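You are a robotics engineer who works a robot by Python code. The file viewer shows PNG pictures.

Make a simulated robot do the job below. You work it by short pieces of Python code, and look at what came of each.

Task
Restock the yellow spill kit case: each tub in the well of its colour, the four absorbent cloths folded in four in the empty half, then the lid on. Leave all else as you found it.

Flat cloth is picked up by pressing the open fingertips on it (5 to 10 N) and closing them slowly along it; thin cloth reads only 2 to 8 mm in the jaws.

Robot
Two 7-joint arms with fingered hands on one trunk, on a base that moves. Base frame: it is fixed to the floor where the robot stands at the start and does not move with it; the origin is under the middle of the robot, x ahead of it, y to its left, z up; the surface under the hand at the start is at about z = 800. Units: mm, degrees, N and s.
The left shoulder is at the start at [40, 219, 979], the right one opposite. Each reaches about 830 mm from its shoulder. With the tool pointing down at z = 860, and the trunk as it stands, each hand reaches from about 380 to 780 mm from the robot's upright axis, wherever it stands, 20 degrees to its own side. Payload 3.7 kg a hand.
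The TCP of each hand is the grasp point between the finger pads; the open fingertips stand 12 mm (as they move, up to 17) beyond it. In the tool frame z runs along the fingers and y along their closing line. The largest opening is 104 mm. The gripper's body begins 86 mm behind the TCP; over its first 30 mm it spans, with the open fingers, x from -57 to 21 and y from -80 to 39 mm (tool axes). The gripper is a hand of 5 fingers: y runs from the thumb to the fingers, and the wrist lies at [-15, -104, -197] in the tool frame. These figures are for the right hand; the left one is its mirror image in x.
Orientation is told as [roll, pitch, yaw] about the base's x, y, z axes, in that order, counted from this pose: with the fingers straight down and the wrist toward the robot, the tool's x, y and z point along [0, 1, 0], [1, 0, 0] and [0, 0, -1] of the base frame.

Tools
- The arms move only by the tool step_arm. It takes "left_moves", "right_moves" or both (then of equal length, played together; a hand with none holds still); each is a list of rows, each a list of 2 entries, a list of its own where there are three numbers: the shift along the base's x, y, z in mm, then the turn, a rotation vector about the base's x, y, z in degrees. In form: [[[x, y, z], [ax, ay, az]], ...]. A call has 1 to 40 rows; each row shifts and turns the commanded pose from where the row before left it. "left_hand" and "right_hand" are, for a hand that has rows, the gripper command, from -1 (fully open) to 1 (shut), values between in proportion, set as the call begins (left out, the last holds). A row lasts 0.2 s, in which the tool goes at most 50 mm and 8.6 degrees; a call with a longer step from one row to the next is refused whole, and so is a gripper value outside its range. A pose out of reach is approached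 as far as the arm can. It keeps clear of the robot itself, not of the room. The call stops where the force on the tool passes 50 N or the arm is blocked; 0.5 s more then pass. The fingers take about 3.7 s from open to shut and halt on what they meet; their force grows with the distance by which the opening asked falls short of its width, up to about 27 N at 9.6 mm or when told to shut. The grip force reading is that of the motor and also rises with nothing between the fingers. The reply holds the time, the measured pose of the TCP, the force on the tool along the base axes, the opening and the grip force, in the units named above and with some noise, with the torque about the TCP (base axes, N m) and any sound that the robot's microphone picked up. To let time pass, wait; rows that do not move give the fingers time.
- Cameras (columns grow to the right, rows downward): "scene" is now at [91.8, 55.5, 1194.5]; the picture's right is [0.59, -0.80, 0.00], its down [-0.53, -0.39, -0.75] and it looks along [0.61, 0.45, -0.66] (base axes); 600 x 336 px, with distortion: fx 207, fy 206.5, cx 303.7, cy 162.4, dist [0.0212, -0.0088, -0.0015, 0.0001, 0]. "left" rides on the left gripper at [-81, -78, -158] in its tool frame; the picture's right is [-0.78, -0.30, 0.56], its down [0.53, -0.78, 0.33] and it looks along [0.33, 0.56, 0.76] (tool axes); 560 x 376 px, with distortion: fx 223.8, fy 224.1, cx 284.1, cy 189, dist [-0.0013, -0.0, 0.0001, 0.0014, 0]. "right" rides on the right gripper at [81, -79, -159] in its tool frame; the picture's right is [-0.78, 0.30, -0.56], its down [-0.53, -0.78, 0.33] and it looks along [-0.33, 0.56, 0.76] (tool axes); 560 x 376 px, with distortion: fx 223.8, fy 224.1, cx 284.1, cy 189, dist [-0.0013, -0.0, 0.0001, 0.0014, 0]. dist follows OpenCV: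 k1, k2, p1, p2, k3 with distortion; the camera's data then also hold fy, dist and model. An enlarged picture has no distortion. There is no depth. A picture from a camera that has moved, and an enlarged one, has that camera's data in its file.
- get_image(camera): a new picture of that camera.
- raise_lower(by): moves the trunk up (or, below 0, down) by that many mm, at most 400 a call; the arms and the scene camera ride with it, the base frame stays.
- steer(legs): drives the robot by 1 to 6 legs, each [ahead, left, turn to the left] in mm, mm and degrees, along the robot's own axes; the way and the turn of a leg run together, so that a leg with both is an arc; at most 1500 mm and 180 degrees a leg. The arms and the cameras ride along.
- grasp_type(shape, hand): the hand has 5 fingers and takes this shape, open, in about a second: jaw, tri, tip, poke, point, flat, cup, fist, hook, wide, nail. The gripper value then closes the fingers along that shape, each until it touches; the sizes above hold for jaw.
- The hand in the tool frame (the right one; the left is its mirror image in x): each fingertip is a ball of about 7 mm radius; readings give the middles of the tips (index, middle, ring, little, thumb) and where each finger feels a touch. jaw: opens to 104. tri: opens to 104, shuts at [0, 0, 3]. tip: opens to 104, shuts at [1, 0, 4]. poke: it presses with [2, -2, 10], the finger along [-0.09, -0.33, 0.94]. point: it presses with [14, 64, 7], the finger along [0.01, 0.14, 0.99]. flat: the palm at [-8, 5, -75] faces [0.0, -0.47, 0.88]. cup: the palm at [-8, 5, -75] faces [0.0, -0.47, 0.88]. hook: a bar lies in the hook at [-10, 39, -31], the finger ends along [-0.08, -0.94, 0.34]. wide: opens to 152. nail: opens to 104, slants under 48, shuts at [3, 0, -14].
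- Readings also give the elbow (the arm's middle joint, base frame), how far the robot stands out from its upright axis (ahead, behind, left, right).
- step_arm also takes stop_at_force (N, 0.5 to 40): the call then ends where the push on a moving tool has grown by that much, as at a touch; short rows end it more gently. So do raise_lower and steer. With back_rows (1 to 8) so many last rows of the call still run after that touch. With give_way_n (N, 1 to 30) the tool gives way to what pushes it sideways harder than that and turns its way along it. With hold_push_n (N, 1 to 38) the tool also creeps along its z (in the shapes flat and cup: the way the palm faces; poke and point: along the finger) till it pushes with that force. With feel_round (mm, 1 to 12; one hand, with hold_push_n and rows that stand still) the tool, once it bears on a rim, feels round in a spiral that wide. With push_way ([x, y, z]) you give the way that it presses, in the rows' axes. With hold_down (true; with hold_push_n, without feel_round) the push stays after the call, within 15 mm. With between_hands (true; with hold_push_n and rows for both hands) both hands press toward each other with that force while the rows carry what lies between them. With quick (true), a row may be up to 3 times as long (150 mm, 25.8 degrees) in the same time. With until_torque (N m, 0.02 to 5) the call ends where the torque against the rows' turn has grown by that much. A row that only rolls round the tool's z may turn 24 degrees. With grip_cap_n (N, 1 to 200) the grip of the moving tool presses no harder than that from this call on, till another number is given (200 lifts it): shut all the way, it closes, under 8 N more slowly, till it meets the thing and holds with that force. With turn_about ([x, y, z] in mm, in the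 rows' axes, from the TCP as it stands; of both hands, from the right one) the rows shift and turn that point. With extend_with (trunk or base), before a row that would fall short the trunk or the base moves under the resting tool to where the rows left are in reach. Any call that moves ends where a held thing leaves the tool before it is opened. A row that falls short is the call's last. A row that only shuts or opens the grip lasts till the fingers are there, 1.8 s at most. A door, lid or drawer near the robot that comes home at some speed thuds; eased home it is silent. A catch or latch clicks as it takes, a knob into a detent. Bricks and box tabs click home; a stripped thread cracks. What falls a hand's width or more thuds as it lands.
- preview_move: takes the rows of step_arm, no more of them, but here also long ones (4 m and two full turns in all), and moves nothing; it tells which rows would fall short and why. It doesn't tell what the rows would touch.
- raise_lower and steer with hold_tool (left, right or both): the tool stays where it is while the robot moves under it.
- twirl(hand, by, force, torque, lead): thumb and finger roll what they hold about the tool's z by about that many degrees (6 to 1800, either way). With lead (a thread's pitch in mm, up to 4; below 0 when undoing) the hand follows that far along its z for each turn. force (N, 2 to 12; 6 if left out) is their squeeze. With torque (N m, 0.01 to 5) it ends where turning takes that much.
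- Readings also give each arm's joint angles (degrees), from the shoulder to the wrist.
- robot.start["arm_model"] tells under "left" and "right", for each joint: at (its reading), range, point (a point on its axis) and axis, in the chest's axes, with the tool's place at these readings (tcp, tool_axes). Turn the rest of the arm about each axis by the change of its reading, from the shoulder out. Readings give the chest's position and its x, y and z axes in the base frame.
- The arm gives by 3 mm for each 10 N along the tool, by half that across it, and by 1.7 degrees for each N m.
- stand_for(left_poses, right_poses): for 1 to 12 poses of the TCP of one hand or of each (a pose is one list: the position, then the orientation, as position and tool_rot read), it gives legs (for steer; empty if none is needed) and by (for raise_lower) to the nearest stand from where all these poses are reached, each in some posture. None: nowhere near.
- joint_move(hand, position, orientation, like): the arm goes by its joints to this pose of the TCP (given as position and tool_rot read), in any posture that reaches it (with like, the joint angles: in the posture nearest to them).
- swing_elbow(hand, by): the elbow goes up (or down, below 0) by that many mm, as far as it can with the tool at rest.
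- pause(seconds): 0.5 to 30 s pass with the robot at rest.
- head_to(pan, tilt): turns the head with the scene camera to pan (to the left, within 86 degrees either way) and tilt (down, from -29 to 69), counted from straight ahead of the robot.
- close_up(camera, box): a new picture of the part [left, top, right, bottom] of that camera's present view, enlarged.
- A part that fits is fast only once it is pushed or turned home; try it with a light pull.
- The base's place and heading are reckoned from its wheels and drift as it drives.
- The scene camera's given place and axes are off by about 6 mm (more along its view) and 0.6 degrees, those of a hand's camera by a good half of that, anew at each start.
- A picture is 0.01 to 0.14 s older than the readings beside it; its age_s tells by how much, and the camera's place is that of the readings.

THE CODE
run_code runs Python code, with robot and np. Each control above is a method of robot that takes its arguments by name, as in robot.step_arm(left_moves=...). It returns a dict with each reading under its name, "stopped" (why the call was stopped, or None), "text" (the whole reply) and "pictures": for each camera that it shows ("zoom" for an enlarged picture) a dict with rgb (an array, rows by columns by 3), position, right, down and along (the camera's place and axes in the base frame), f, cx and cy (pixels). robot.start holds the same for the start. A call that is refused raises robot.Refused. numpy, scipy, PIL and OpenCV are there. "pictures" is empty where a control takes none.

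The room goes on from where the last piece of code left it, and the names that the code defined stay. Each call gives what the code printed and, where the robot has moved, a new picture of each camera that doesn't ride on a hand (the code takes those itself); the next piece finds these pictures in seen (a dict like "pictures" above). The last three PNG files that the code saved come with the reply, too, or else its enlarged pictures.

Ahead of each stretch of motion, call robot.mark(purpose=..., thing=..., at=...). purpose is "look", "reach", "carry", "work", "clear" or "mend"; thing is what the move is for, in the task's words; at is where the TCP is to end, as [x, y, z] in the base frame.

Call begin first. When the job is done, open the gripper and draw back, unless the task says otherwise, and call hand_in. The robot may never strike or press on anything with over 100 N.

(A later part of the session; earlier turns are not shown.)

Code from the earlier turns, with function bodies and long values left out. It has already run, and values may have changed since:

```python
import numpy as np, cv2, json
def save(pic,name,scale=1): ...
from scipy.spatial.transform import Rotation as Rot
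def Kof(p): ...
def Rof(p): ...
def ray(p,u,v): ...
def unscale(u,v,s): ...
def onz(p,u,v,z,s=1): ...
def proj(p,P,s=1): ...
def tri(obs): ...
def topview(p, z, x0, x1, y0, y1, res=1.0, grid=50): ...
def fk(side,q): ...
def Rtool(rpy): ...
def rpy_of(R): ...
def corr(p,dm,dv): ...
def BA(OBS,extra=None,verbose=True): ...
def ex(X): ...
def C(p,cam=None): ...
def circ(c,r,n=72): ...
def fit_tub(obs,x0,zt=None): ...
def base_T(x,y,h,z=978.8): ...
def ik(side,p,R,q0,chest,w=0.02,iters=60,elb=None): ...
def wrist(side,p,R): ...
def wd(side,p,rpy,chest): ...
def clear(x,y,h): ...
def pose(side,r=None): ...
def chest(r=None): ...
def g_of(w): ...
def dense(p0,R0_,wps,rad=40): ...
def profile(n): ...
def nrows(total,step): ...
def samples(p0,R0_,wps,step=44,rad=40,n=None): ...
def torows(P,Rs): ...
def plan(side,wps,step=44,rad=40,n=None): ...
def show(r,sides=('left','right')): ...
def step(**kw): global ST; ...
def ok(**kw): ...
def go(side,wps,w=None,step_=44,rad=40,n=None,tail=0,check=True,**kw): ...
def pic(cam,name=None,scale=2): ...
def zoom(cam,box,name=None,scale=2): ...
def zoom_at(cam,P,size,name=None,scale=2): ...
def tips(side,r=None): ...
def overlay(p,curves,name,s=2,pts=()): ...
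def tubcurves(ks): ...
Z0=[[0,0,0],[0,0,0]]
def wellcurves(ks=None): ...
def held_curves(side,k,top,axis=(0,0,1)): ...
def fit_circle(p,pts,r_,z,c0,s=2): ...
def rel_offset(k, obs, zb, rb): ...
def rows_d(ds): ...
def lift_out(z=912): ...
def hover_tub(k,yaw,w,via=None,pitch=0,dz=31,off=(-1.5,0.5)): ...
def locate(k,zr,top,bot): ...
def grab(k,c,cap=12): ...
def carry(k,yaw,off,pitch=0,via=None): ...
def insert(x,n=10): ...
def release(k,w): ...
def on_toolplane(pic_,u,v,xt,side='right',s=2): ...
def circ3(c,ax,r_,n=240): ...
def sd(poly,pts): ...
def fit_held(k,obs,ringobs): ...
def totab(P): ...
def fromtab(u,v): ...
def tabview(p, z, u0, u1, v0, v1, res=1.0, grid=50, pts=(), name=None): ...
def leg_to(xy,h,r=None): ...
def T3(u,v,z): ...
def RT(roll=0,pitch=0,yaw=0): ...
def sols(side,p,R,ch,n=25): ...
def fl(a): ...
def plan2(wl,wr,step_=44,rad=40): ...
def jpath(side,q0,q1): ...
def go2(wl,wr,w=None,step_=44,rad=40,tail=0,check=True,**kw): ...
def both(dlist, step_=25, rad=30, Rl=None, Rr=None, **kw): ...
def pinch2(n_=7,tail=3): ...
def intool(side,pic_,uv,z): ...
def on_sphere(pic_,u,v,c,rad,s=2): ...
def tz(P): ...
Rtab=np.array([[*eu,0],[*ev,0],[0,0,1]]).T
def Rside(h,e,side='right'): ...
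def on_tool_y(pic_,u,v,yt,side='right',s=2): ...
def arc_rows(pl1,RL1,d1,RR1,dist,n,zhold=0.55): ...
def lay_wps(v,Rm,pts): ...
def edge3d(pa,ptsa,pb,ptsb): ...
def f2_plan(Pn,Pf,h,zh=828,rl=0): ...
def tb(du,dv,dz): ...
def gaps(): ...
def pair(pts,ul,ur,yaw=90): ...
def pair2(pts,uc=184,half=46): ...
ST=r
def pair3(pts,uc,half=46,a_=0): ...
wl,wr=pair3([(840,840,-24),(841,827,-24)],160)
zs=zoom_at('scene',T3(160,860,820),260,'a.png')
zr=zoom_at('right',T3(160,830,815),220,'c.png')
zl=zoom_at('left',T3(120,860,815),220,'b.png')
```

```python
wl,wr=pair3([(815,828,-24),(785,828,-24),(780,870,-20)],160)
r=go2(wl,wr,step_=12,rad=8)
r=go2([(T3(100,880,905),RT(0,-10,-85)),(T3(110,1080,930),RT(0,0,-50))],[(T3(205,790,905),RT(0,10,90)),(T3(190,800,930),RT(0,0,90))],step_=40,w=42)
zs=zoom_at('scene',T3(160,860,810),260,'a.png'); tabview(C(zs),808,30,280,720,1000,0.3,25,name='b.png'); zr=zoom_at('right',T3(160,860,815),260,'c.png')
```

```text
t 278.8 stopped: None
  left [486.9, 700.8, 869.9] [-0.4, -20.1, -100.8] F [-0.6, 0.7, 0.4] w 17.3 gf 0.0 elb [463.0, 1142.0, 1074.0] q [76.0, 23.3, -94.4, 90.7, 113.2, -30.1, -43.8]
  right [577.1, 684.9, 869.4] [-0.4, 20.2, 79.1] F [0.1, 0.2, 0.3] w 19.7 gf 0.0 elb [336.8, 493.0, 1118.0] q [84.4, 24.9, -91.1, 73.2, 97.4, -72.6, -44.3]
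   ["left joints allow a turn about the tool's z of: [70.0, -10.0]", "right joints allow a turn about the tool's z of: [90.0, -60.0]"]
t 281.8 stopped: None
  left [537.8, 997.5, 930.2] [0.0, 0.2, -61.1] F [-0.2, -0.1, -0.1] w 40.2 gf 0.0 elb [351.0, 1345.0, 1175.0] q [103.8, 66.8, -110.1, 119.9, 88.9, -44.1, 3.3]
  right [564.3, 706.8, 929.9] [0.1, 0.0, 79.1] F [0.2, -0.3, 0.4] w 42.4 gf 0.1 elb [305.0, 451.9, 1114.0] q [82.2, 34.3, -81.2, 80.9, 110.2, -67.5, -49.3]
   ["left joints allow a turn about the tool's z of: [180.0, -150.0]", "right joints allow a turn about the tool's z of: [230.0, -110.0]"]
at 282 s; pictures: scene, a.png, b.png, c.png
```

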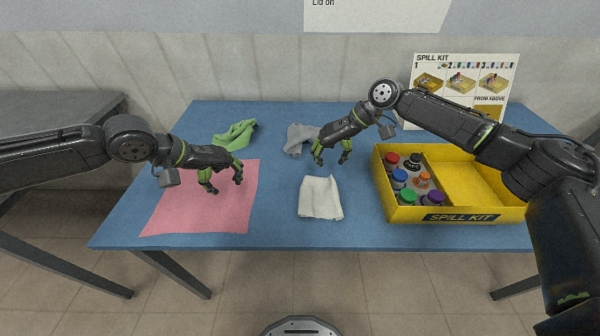

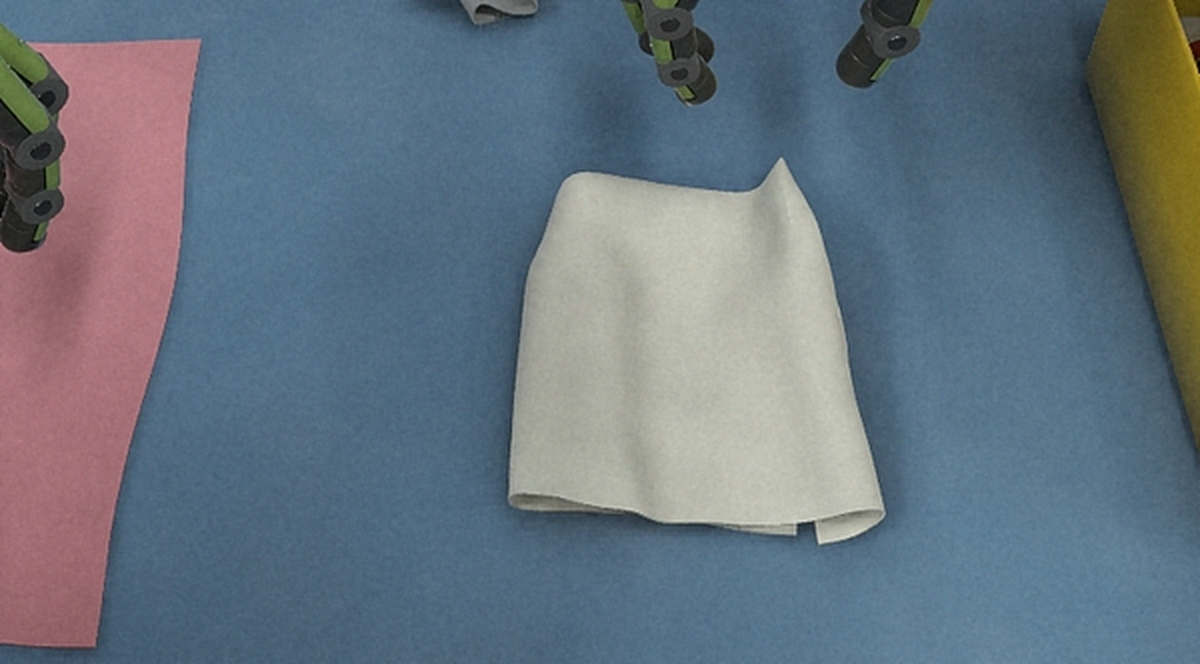

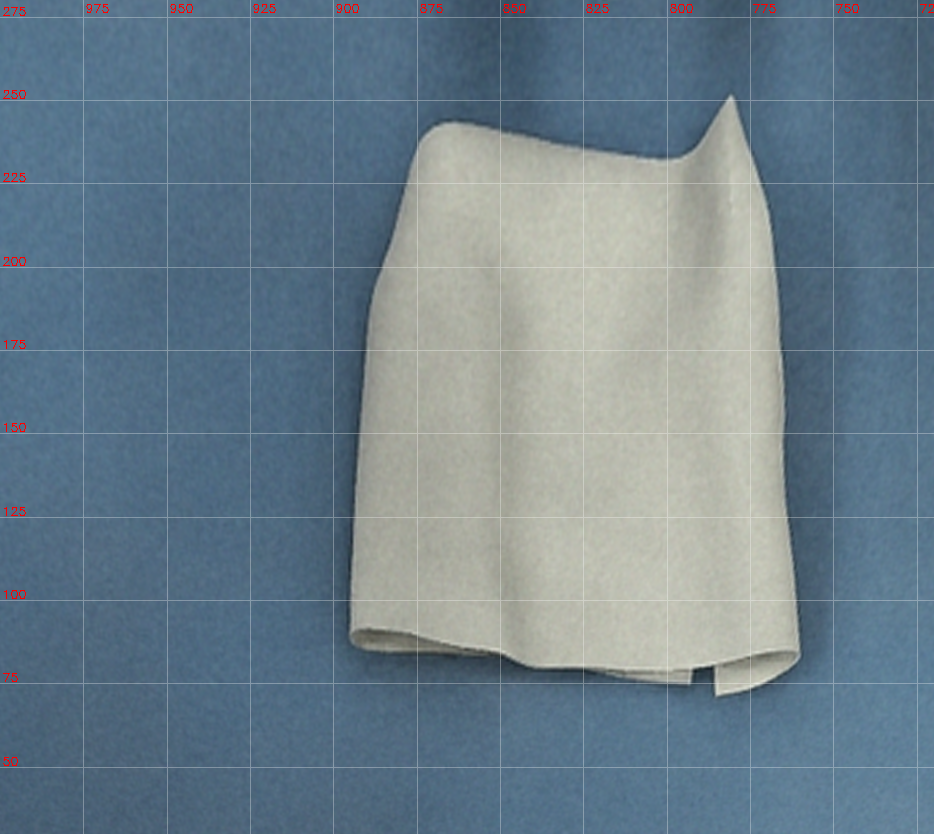

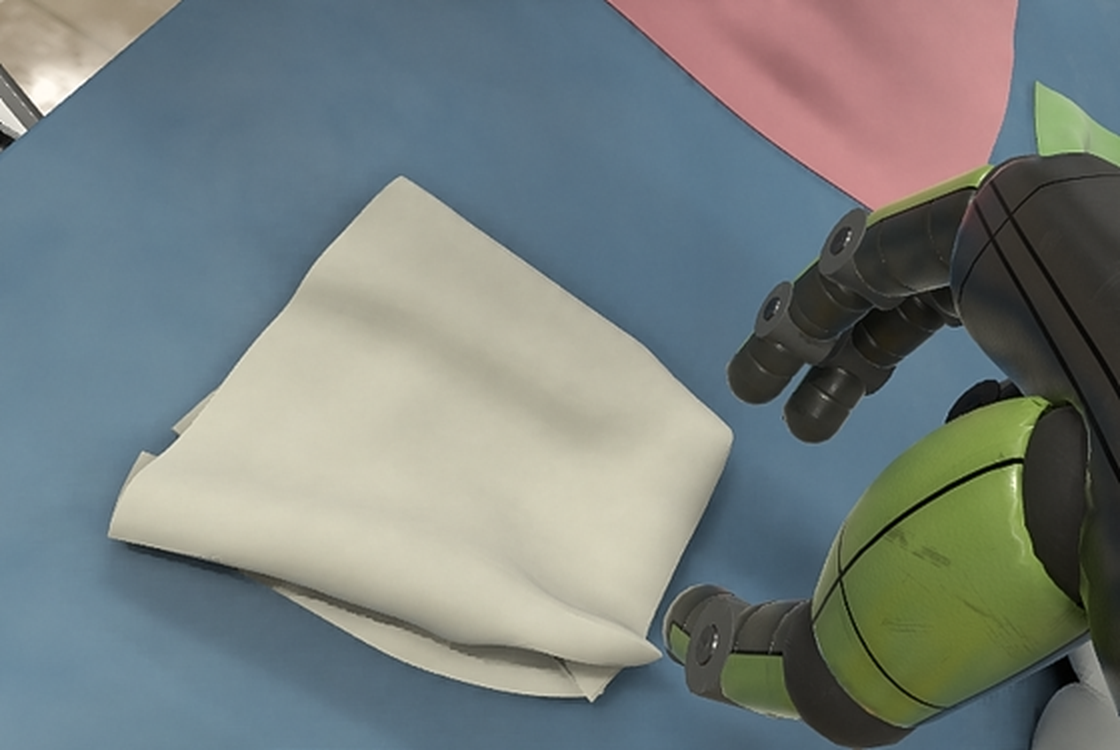

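```python
p=pic('scene','s0.png')
print(ST['text'])
```

```text
time: 281.8
left_position: [537.8, 997.5, 930.2]
left_tool_rot: [0.0, 0.2, -61.1]
left_force: [-0.2, -0.1, -0.1]
left_moment: [0.0, -0.03, 0.01]
left_width: 40.2
left_finger_force: 0.0
left_shape: tri
left_fingertips: [[-8.8, 28.3, 3.6], [9.5, 27.9, 3.9], [25.2, -7.6, -55.7], [37.3, -8.3, -61.4], [0.3, -28.8, 3.1]]
left_joint angles: [103.8, 66.8, -110.1, 119.9, 88.9, -44.1, 3.3]
left_elbow: [351.0, 1345.0, 1175.0]
right_position: [564.3, 706.8, 929.9]
right_tool_rot: [0.1, 0.0, 79.1]
right_force: [0.2, -0.3, 0.4]
right_moment: [0.01, 0.02, 0.0]
right_width: 42.4
right_finger_force: 0.1
right_shape: tri
right_fingertips: [[9.5, 28.4, 4.0], [-9.1, 28.5, 4.2], [-25.5, -7.7, -56.0], [-35.8, -7.5, -61.7], [-1.0, -29.6, 2.4]]
right_joint angles: [82.2, 34.3, -81.2, 80.9, 110.2, -67.5, -49.3]
right_elbow: [305.0, 451.9, 1114.0]
left joints allow a turn about the tool's z of: [180.0, -150.0]
right joints allow a turn about the tool's z of: [230.0, -110.0]
trunk travel left (down, up): [-385.0, 87.0]
robot x, y, heading: [78.7, 888.0, -11.3]
stands out: [580.0, 350.0, 580.0, 450.0]
chest position: [78.0, 887.7, 1147.6]
chest axes: [[0.9803, -0.1976, -0.0022], [0.1976, 0.9803, -0.0007], [0.0023, 0.0003, 1.0]]
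head pan, tilt: [0.0, 46.0]
at 282 s; pictures: s0.png
```

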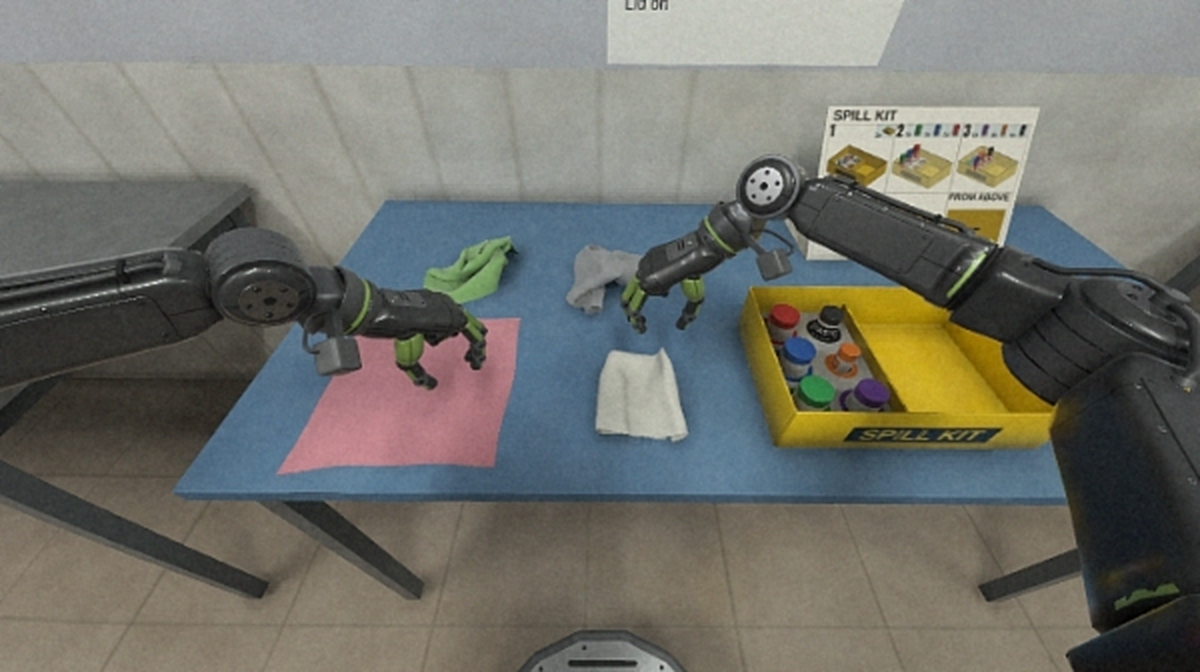

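```python
z=zoom_at('scene',T3(160,830,805),300,'s1.png')
im=tabview(C(z),805,40,290,720,940,0.3,20,name='s2.png')
z2=zoom_at('right',T3(160,830,805),260,'s3.png')
```

```text
at 282 s; pictures: s1.png, s2.png, s3.png
```

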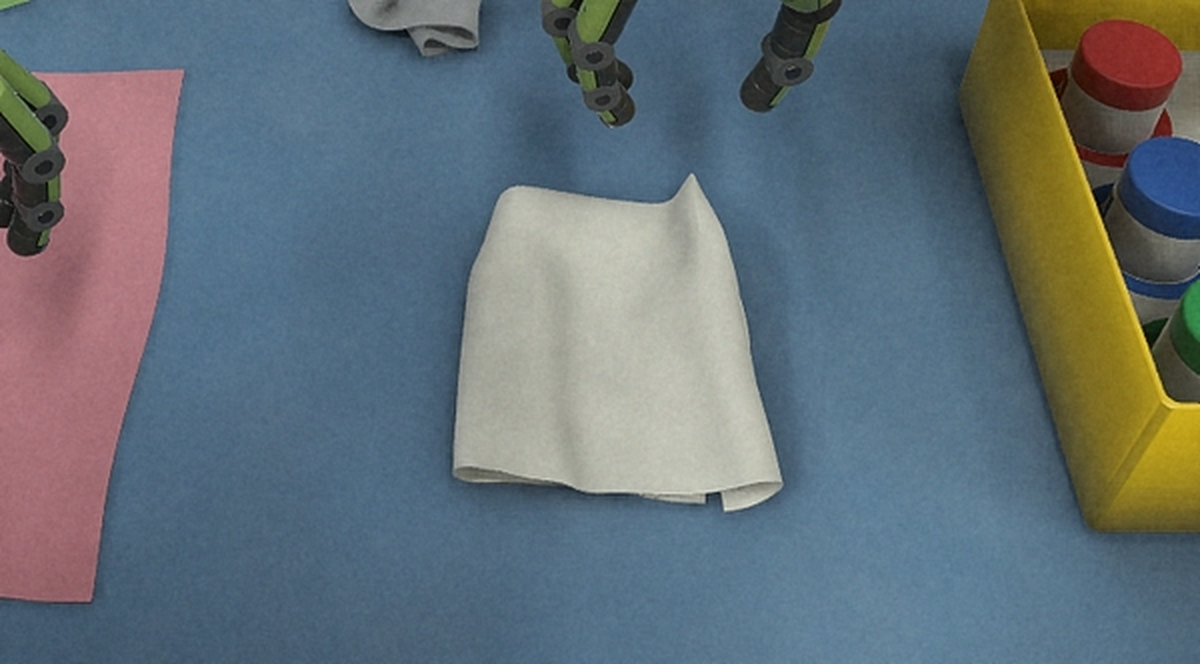

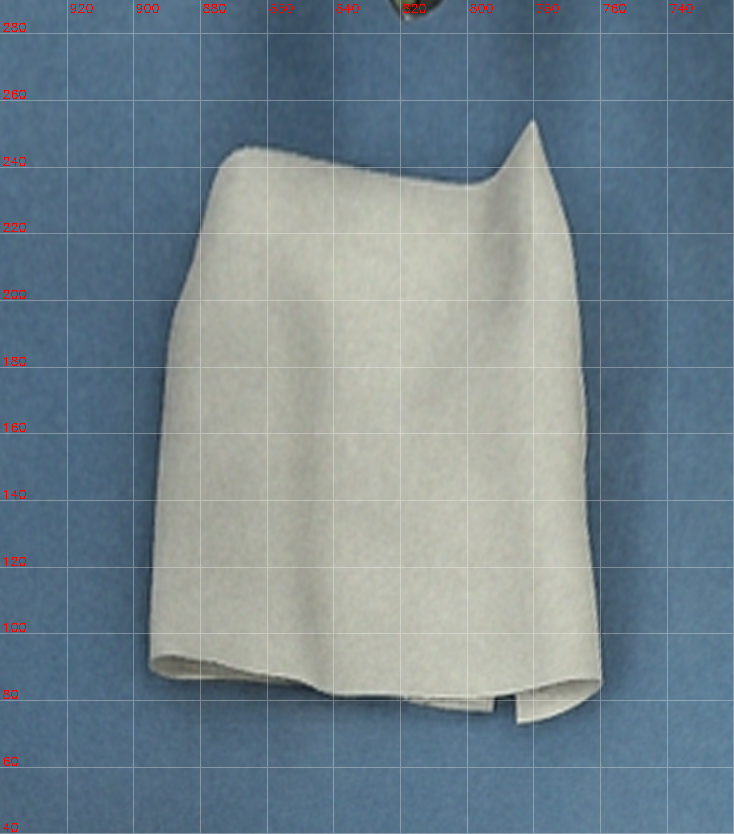

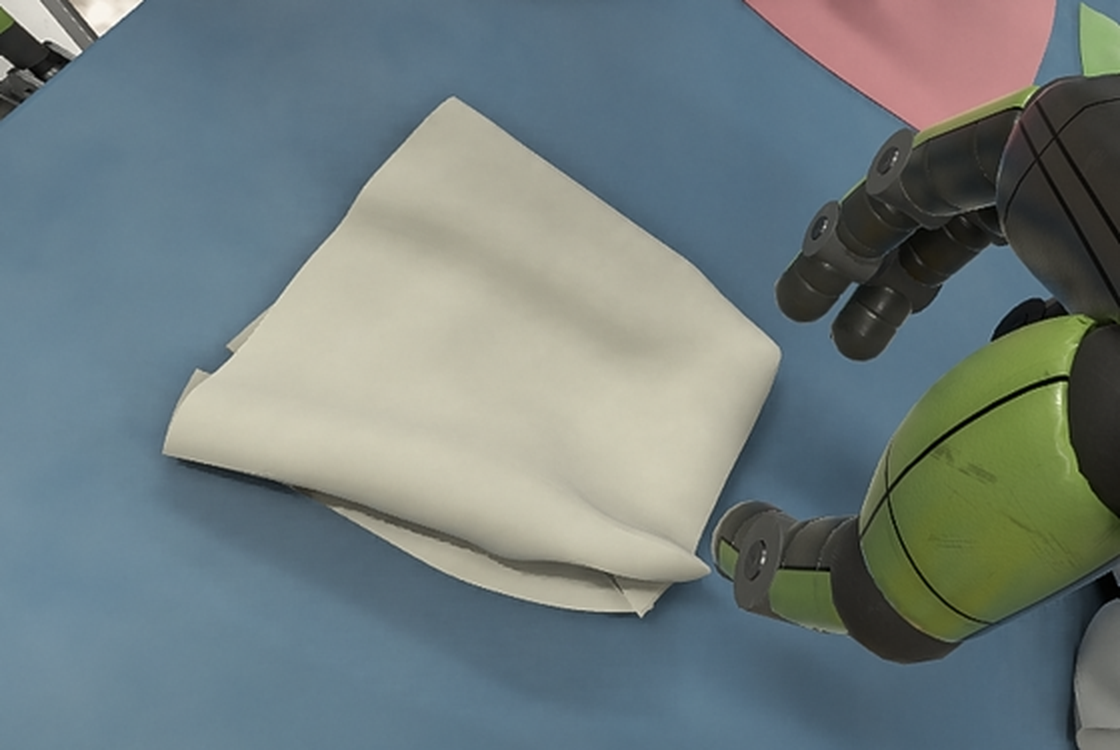

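```python
P=T3(162,848,829)
robot.mark(purpose='reach',thing='folded white cloth',at=P.tolist())
go('right',[(T3(166,842,870),RT(0,0,90)),(P,RT(0,0,90))],w=48,step_=30,rad=25,tail=1)
robot.mark(purpose='work',thing='folded white cloth',at=T3(162,848,812).tolist())
step(right_moves=rows_d([[0,0,-6],[0,0,-5]])+[Z0]*4,hold_push_n=8)
step(right_moves=[Z0]*4,right_hand=1,hold_push_n=8)
gaps()
z=zoom_at('scene',T3(160,830,805),300,'s1.png')
z2=zoom_at('right',T3(160,830,805),260,'s3.png')
```

```text
t 283.6 stopped: None
  right [545.7, 758.3, 829.2] [0.1, 0.0, 79.0] F [0.0, 0.0, 0.0] w 47.0 gf 0.1 elb [311.0, 472.0, 1067.0] q [73.4, 30.1, -86.8, 83.3, 102.4, -55.0, -46.5]
   ["right joints allow a turn about the tool's z of: [200.0, -120.0]"]
t 284.9 stopped: None
  right [546.2, 758.9, 810.8] [0.0, 0.2, 79.0] F [-0.9, 0.0, 8.8] w 47.8 gf 0.0 elb [311.0, 476.0, 1057.0] q [71.4, 29.2, -87.0, 81.5, 101.5, -54.0, -48.0]
   ["right joints allow a turn about the tool's z of: [210.0, -120.0]"]
t 288.8 stopped: None
  right [546.5, 759.3, 811.2] [0.0, 0.0, 79.0] F [-0.9, -0.1, 7.5] w 0.0 gf 26.8 elb [311.0, 476.0, 1057.0] q [71.3, 29.2, -86.8, 81.5, 101.5, -54.0, -48.1]
   ["right joints allow a turn about the tool's z of: [210.0, -120.0]"]
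{'left': (np.float64(56.9), 0.0, [[-8.8, 28.3, 3.6], [9.5, 27.9, 3.9], [0.3, -28.8, 3.1]]), 'right': (np.float64(18.6), 26.8, [[8.4, -1.6, 2.6], [-8.2, -2.3, 3.0], [1.7, -20.5, 2.4]])}
at 289 s; pictures: scene, s1.png, s3.png
```

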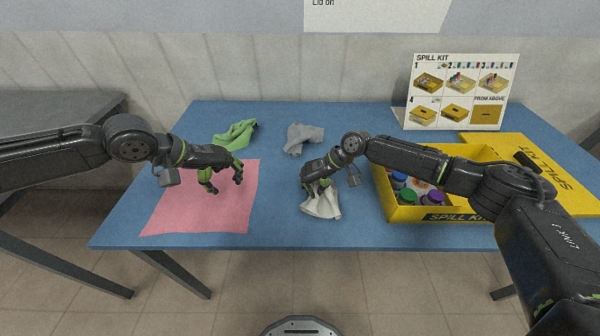

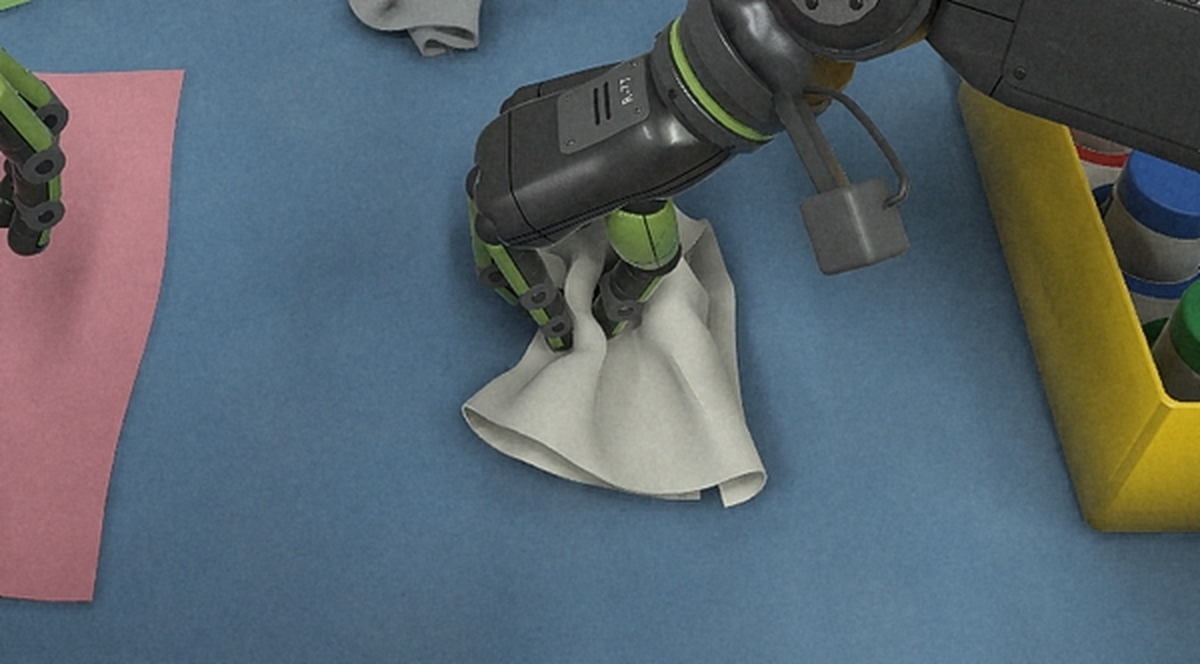

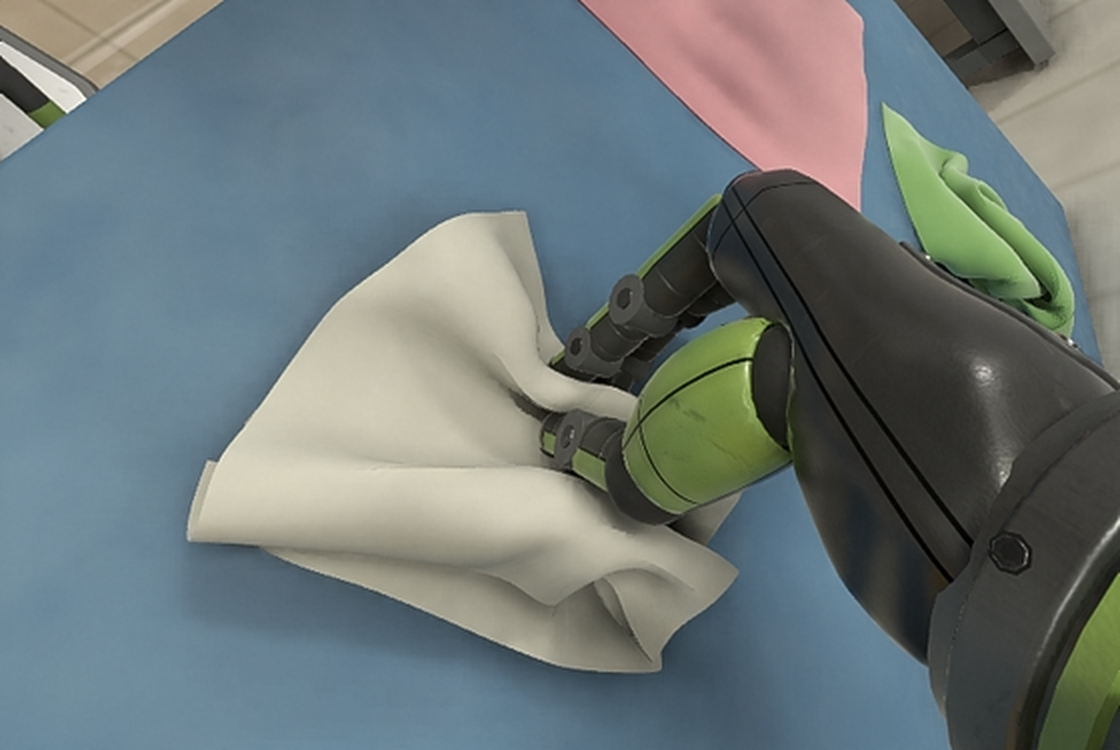

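```python
P=T3(165,740,1045)
robot.mark(purpose='carry',thing='folded white cloth',at=P.tolist())
go('right',[(T3(162,838,870),RT(0,0,90)),(T3(163,800,990),RT(0,0,85)),(P,RT(0,0,65))],step_=30,rad=40,tail=2)
gaps()
z=zoom_at('scene',T3(165,740,980),330,'s1.png')
z2=zoom_at('right',T3(165,740,980),300,'s3.png')
z3=zoom_at('left',T3(165,740,980),300,'s2.png')
```

```text
t 291.8 stopped: None
  right [527.7, 652.2, 1041.1] [0.1, -0.1, 54.5] F [0.0, 0.4, 0.1] w 0.0 gf 26.8 elb [242.0, 398.0, 1166.9] q [93.8, 49.4, -78.3, 98.3, 105.2, -68.4, -16.9]
   ["right joints allow a turn about the tool's z of: [200.0, -140.0]"]
{'left': (np.float64(56.9), 0.0, [[-8.8, 28.3, 3.6], [9.5, 27.9, 3.9], [0.3, -28.8, 3.1]]), 'right': (np.float64(17.6), 26.8, [[8.4, -1.6, 2.6], [-8.1, -1.7, 3.4], [0.4, -19.2, 2.0]])}
at 292 s; pictures: scene, s1.png, s3.png, s2.png
```

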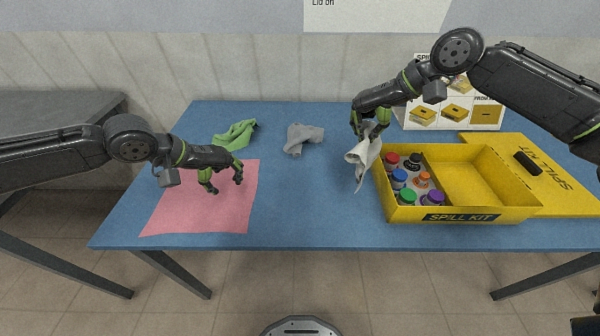

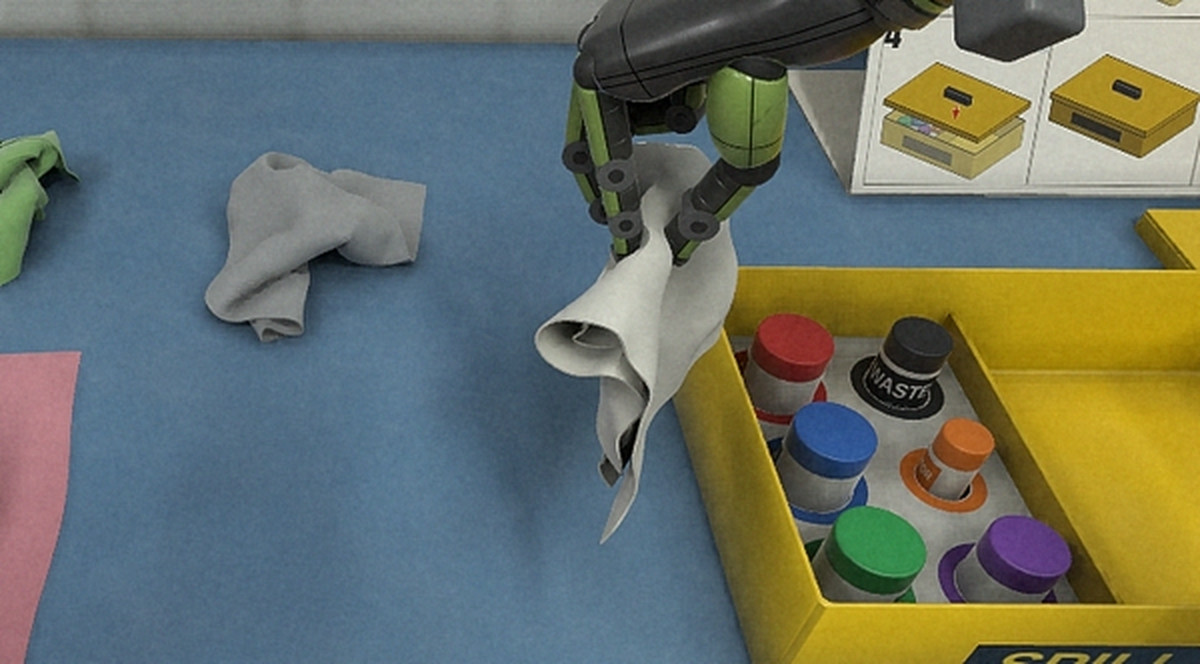

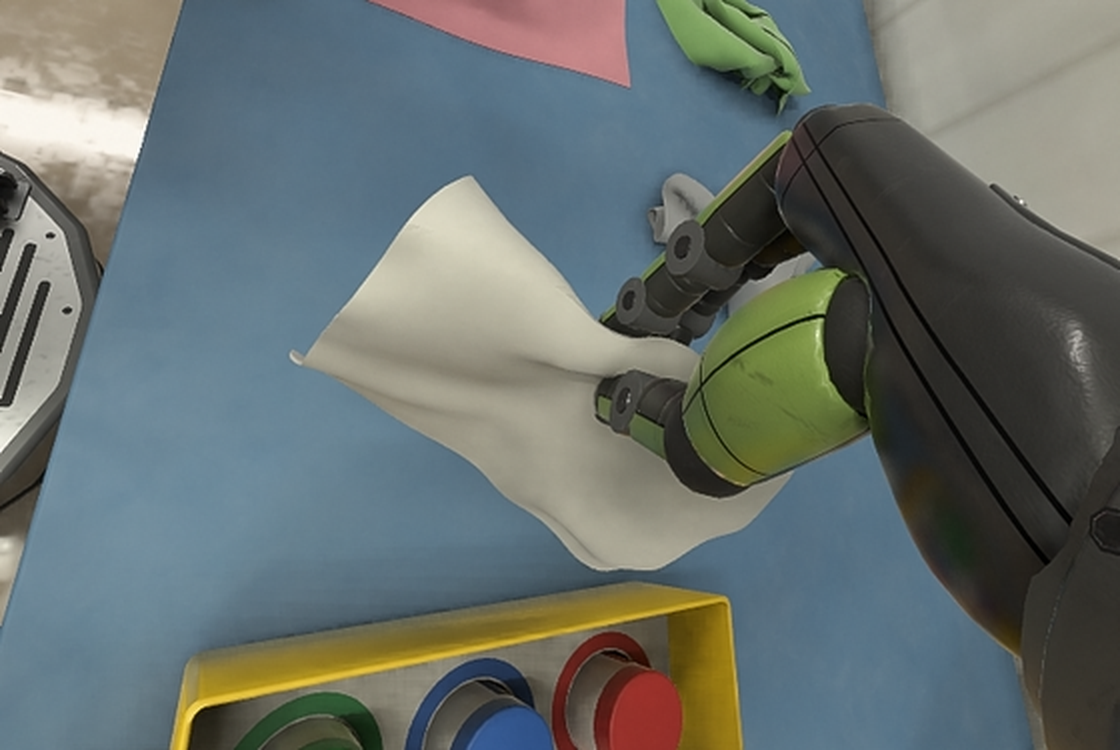

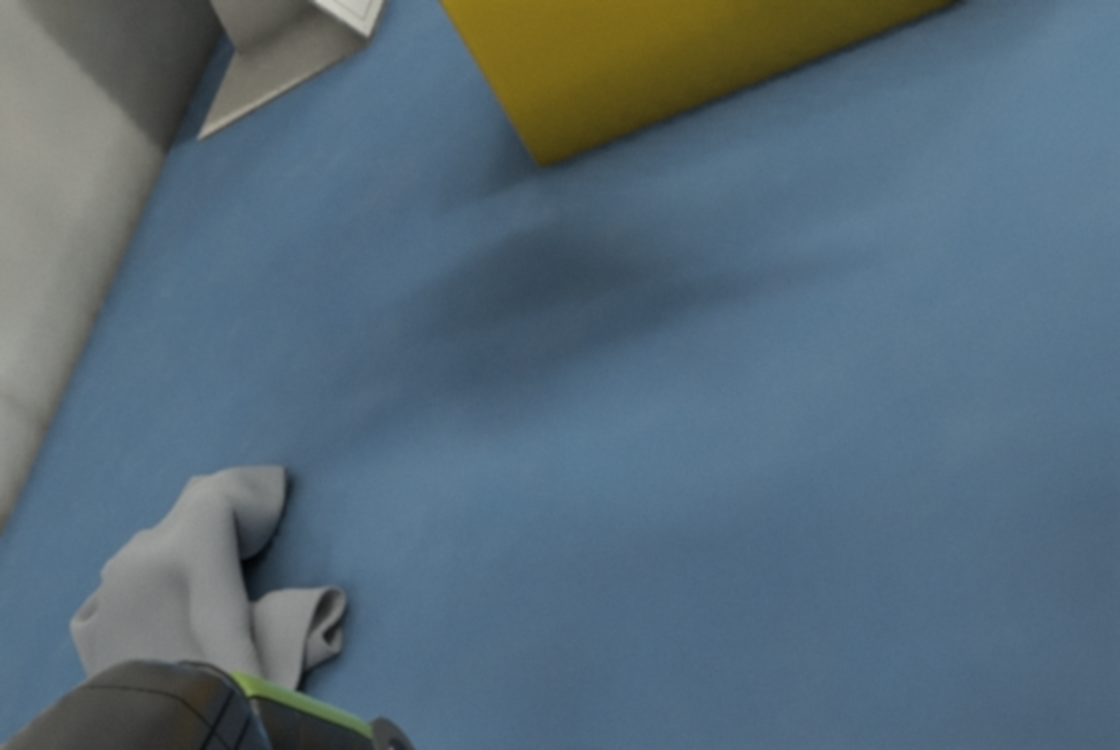

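```python
def tt(*obs):
    X,e=tri([(C(p),u,v,2) for p,u,v in obs]); pr,R=pose('right')
    print(tz(X).round(0),e,'in right tool',(R.T@(X-pr)).round(0)); return X
tt((z,602,542),(z2,292,355)); tt((z,537,340),(z2,470,178)); tt((z,612,330),(z2,410,225)); tt((z,738,280),(z2,600,568))
```

```text
[ 75. 750. 936.] [1.3, 1.3] in right tool [ 86. -28. 106.]
[ 108.  789. 1031.] [0.6, 0.6] in right tool [71. 21. 10.]
[  90.  763. 1052.] [2.1, 2.1] in right tool [ 78.  -9. -11.]
[ 167.  679. 1008.] [4.5, 4.5] in right tool [-28. -54.  33.]
at 292 s; pictures: none, as the robot has not moved
```

```python
R0t=RT(0,0,0)
P=T3(228,357,826)
robot.mark(purpose='carry',thing='folded white cloth',at=P.tolist())
go('right',[(T3(140,520,1045),RT(0,0,22)),(T3(122,357,1040),R0t),(T3(120,357,935),R0t)],step_=40,rad=60,tail=1)
z=zoom_at('scene',T3(165,357,860),330,'s1.png')
z2=zoom_at('right',T3(130,357,860),300,'s3.png')
```

```text
t 296.5 stopped: None
  right [413.4, 284.0, 935.1] [0.0, 0.0, -10.5] F [0.0, 0.0, 0.2] w 0.0 gf 26.9 elb [20.1, 351.1, 1148.1] q [80.7, 91.4, -83.5, 94.6, 88.2, -50.2, 3.0]
   ["right joints allow a turn about the tool's z of: [190.0, -110.0]"]
at 297 s; pictures: scene, s1.png, s3.png
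```

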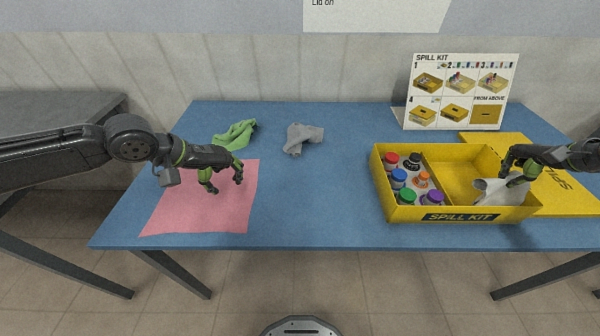

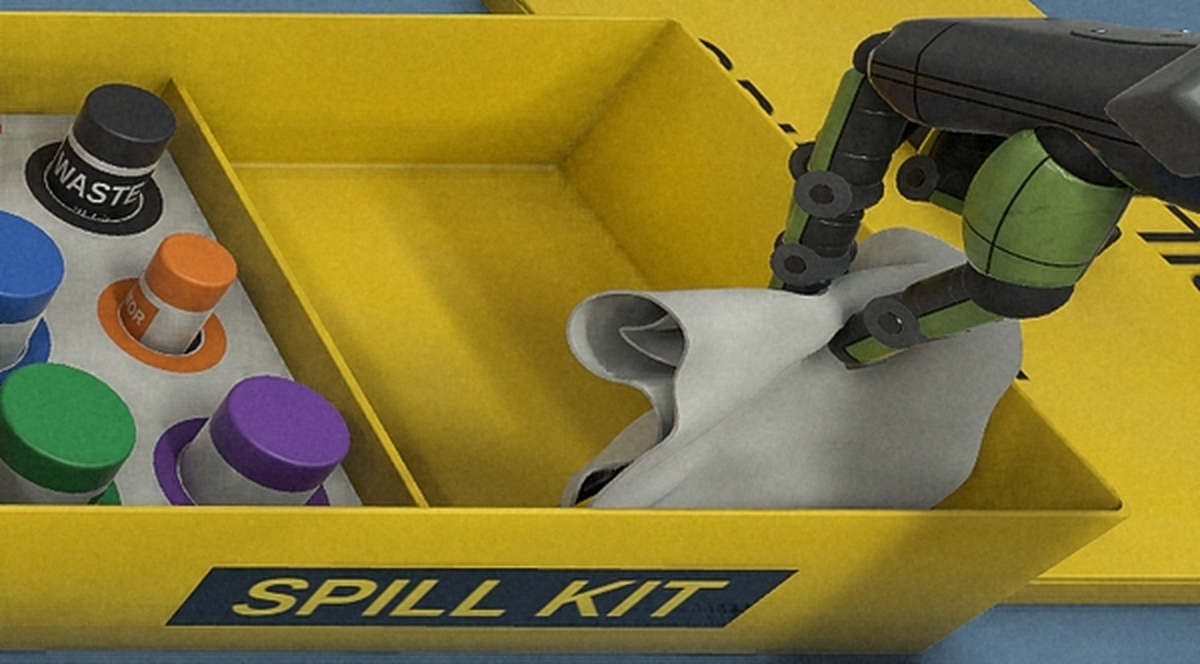

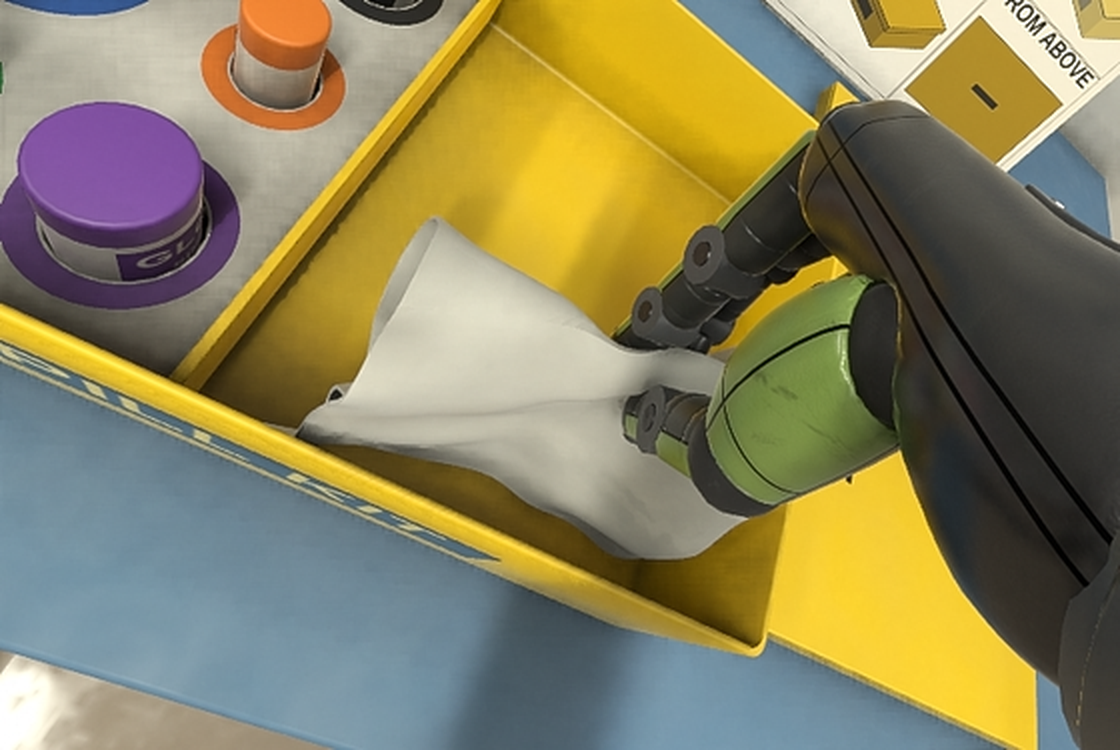

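```python
go('right',[(T3(128,357,910),R0t),(T3(165,357,880),R0t),(T3(210,357,856),R0t),(T3(238,357,845),R0t),(T3(232,357,824),R0t)],step_=20,rad=15,tail=1)
z=zoom_at('scene',T3(190,357,840),330,'s1.png')
z2=zoom_at('right',T3(190,357,820),300,'s3.png')
```

```text
t 299.4 stopped: None
  right [523.2, 264.0, 823.8] [-0.1, 0.0, -11.0] F [0.3, 0.2, 0.3] w 0.0 gf 26.6 elb [147.8, 360.1, 1100.1] q [70.0, 66.8, -84.8, 64.0, 91.9, -37.7, -5.3]
   ["right joints allow a turn about the tool's z of: [120.0, -40.0]"]
at 299 s; pictures: scene, s1.png, s3.png
```

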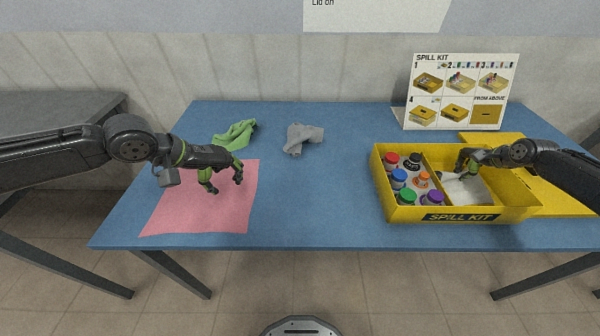

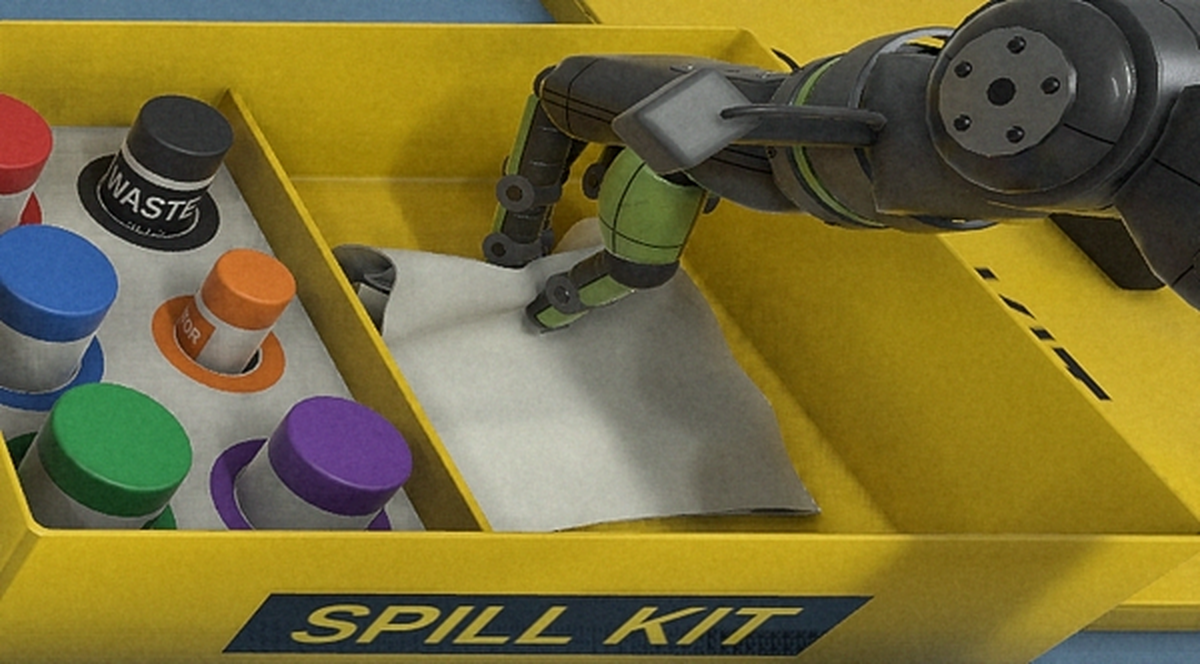

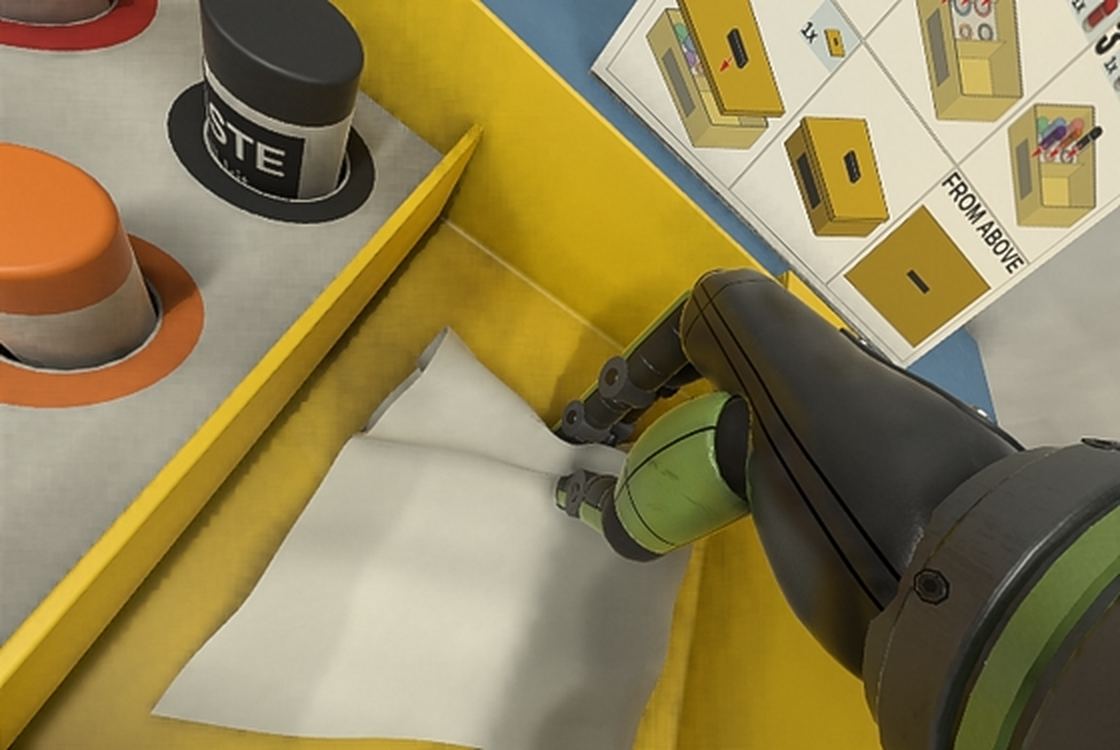

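```python
robot.mark(purpose='clear',thing='folded white cloth',at=T3(215,400,980).tolist())
step(right_moves=rows_d([[0,0,-4],[0,0,-2]])+[Z0]*1)
step(right_moves=[Z0]*6,right_hand=g_of(40))
go('right',[(T3(232,357,900),R0t),(T3(215,385,975),RT(0,0,5))],step_=35,rad=40,tail=1)
z=zoom_at('scene',T3(190,357,840),330,'s1.png')
z2=zoom_at('right',T3(190,357,810),300,'s3.png')
im=tabview(C(z2),806,60,330,250,470,0.33,20,name='s2.png')
```

```text
t 300.3 stopped: None
  right [523.3, 264.8, 819.3] [-0.1, -0.1, -11.0] F [0.1, 0.6, 3.0] w 0.0 gf 27.0 elb [149.2, 361.1, 1098.3] q [69.3, 66.5, -84.7, 63.6, 92.0, -37.1, -5.4]
   ["right joints allow a turn about the tool's z of: [0.0, -40.0]"]
t 302.2 stopped: None
  right [523.0, 264.3, 817.6] [-0.1, 0.0, -11.0] F [0.2, -0.2, 0.3] w 41.9 gf 0.2 elb [149.2, 361.1, 1098.3] q [69.2, 66.5, -84.7, 63.6, 92.1, -37.0, -5.5]
   ["right joints allow a turn about the tool's z of: [0.0, -40.0]"]
t 304.0 stopped: None
  right [511.6, 294.0, 975.6] [-0.1, -0.1, -6.2] F [0.1, -0.2, 0.0] w 41.9 gf 0.1 elb [118.0, 350.0, 1144.0] q [86.8, 73.7, -80.4, 77.6, 88.6, -58.9, -1.7]
   ["right joints allow a turn about the tool's z of: [140.0, -60.0]"]
at 304 s; pictures: scene, s1.png, s3.png, s2.png
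```

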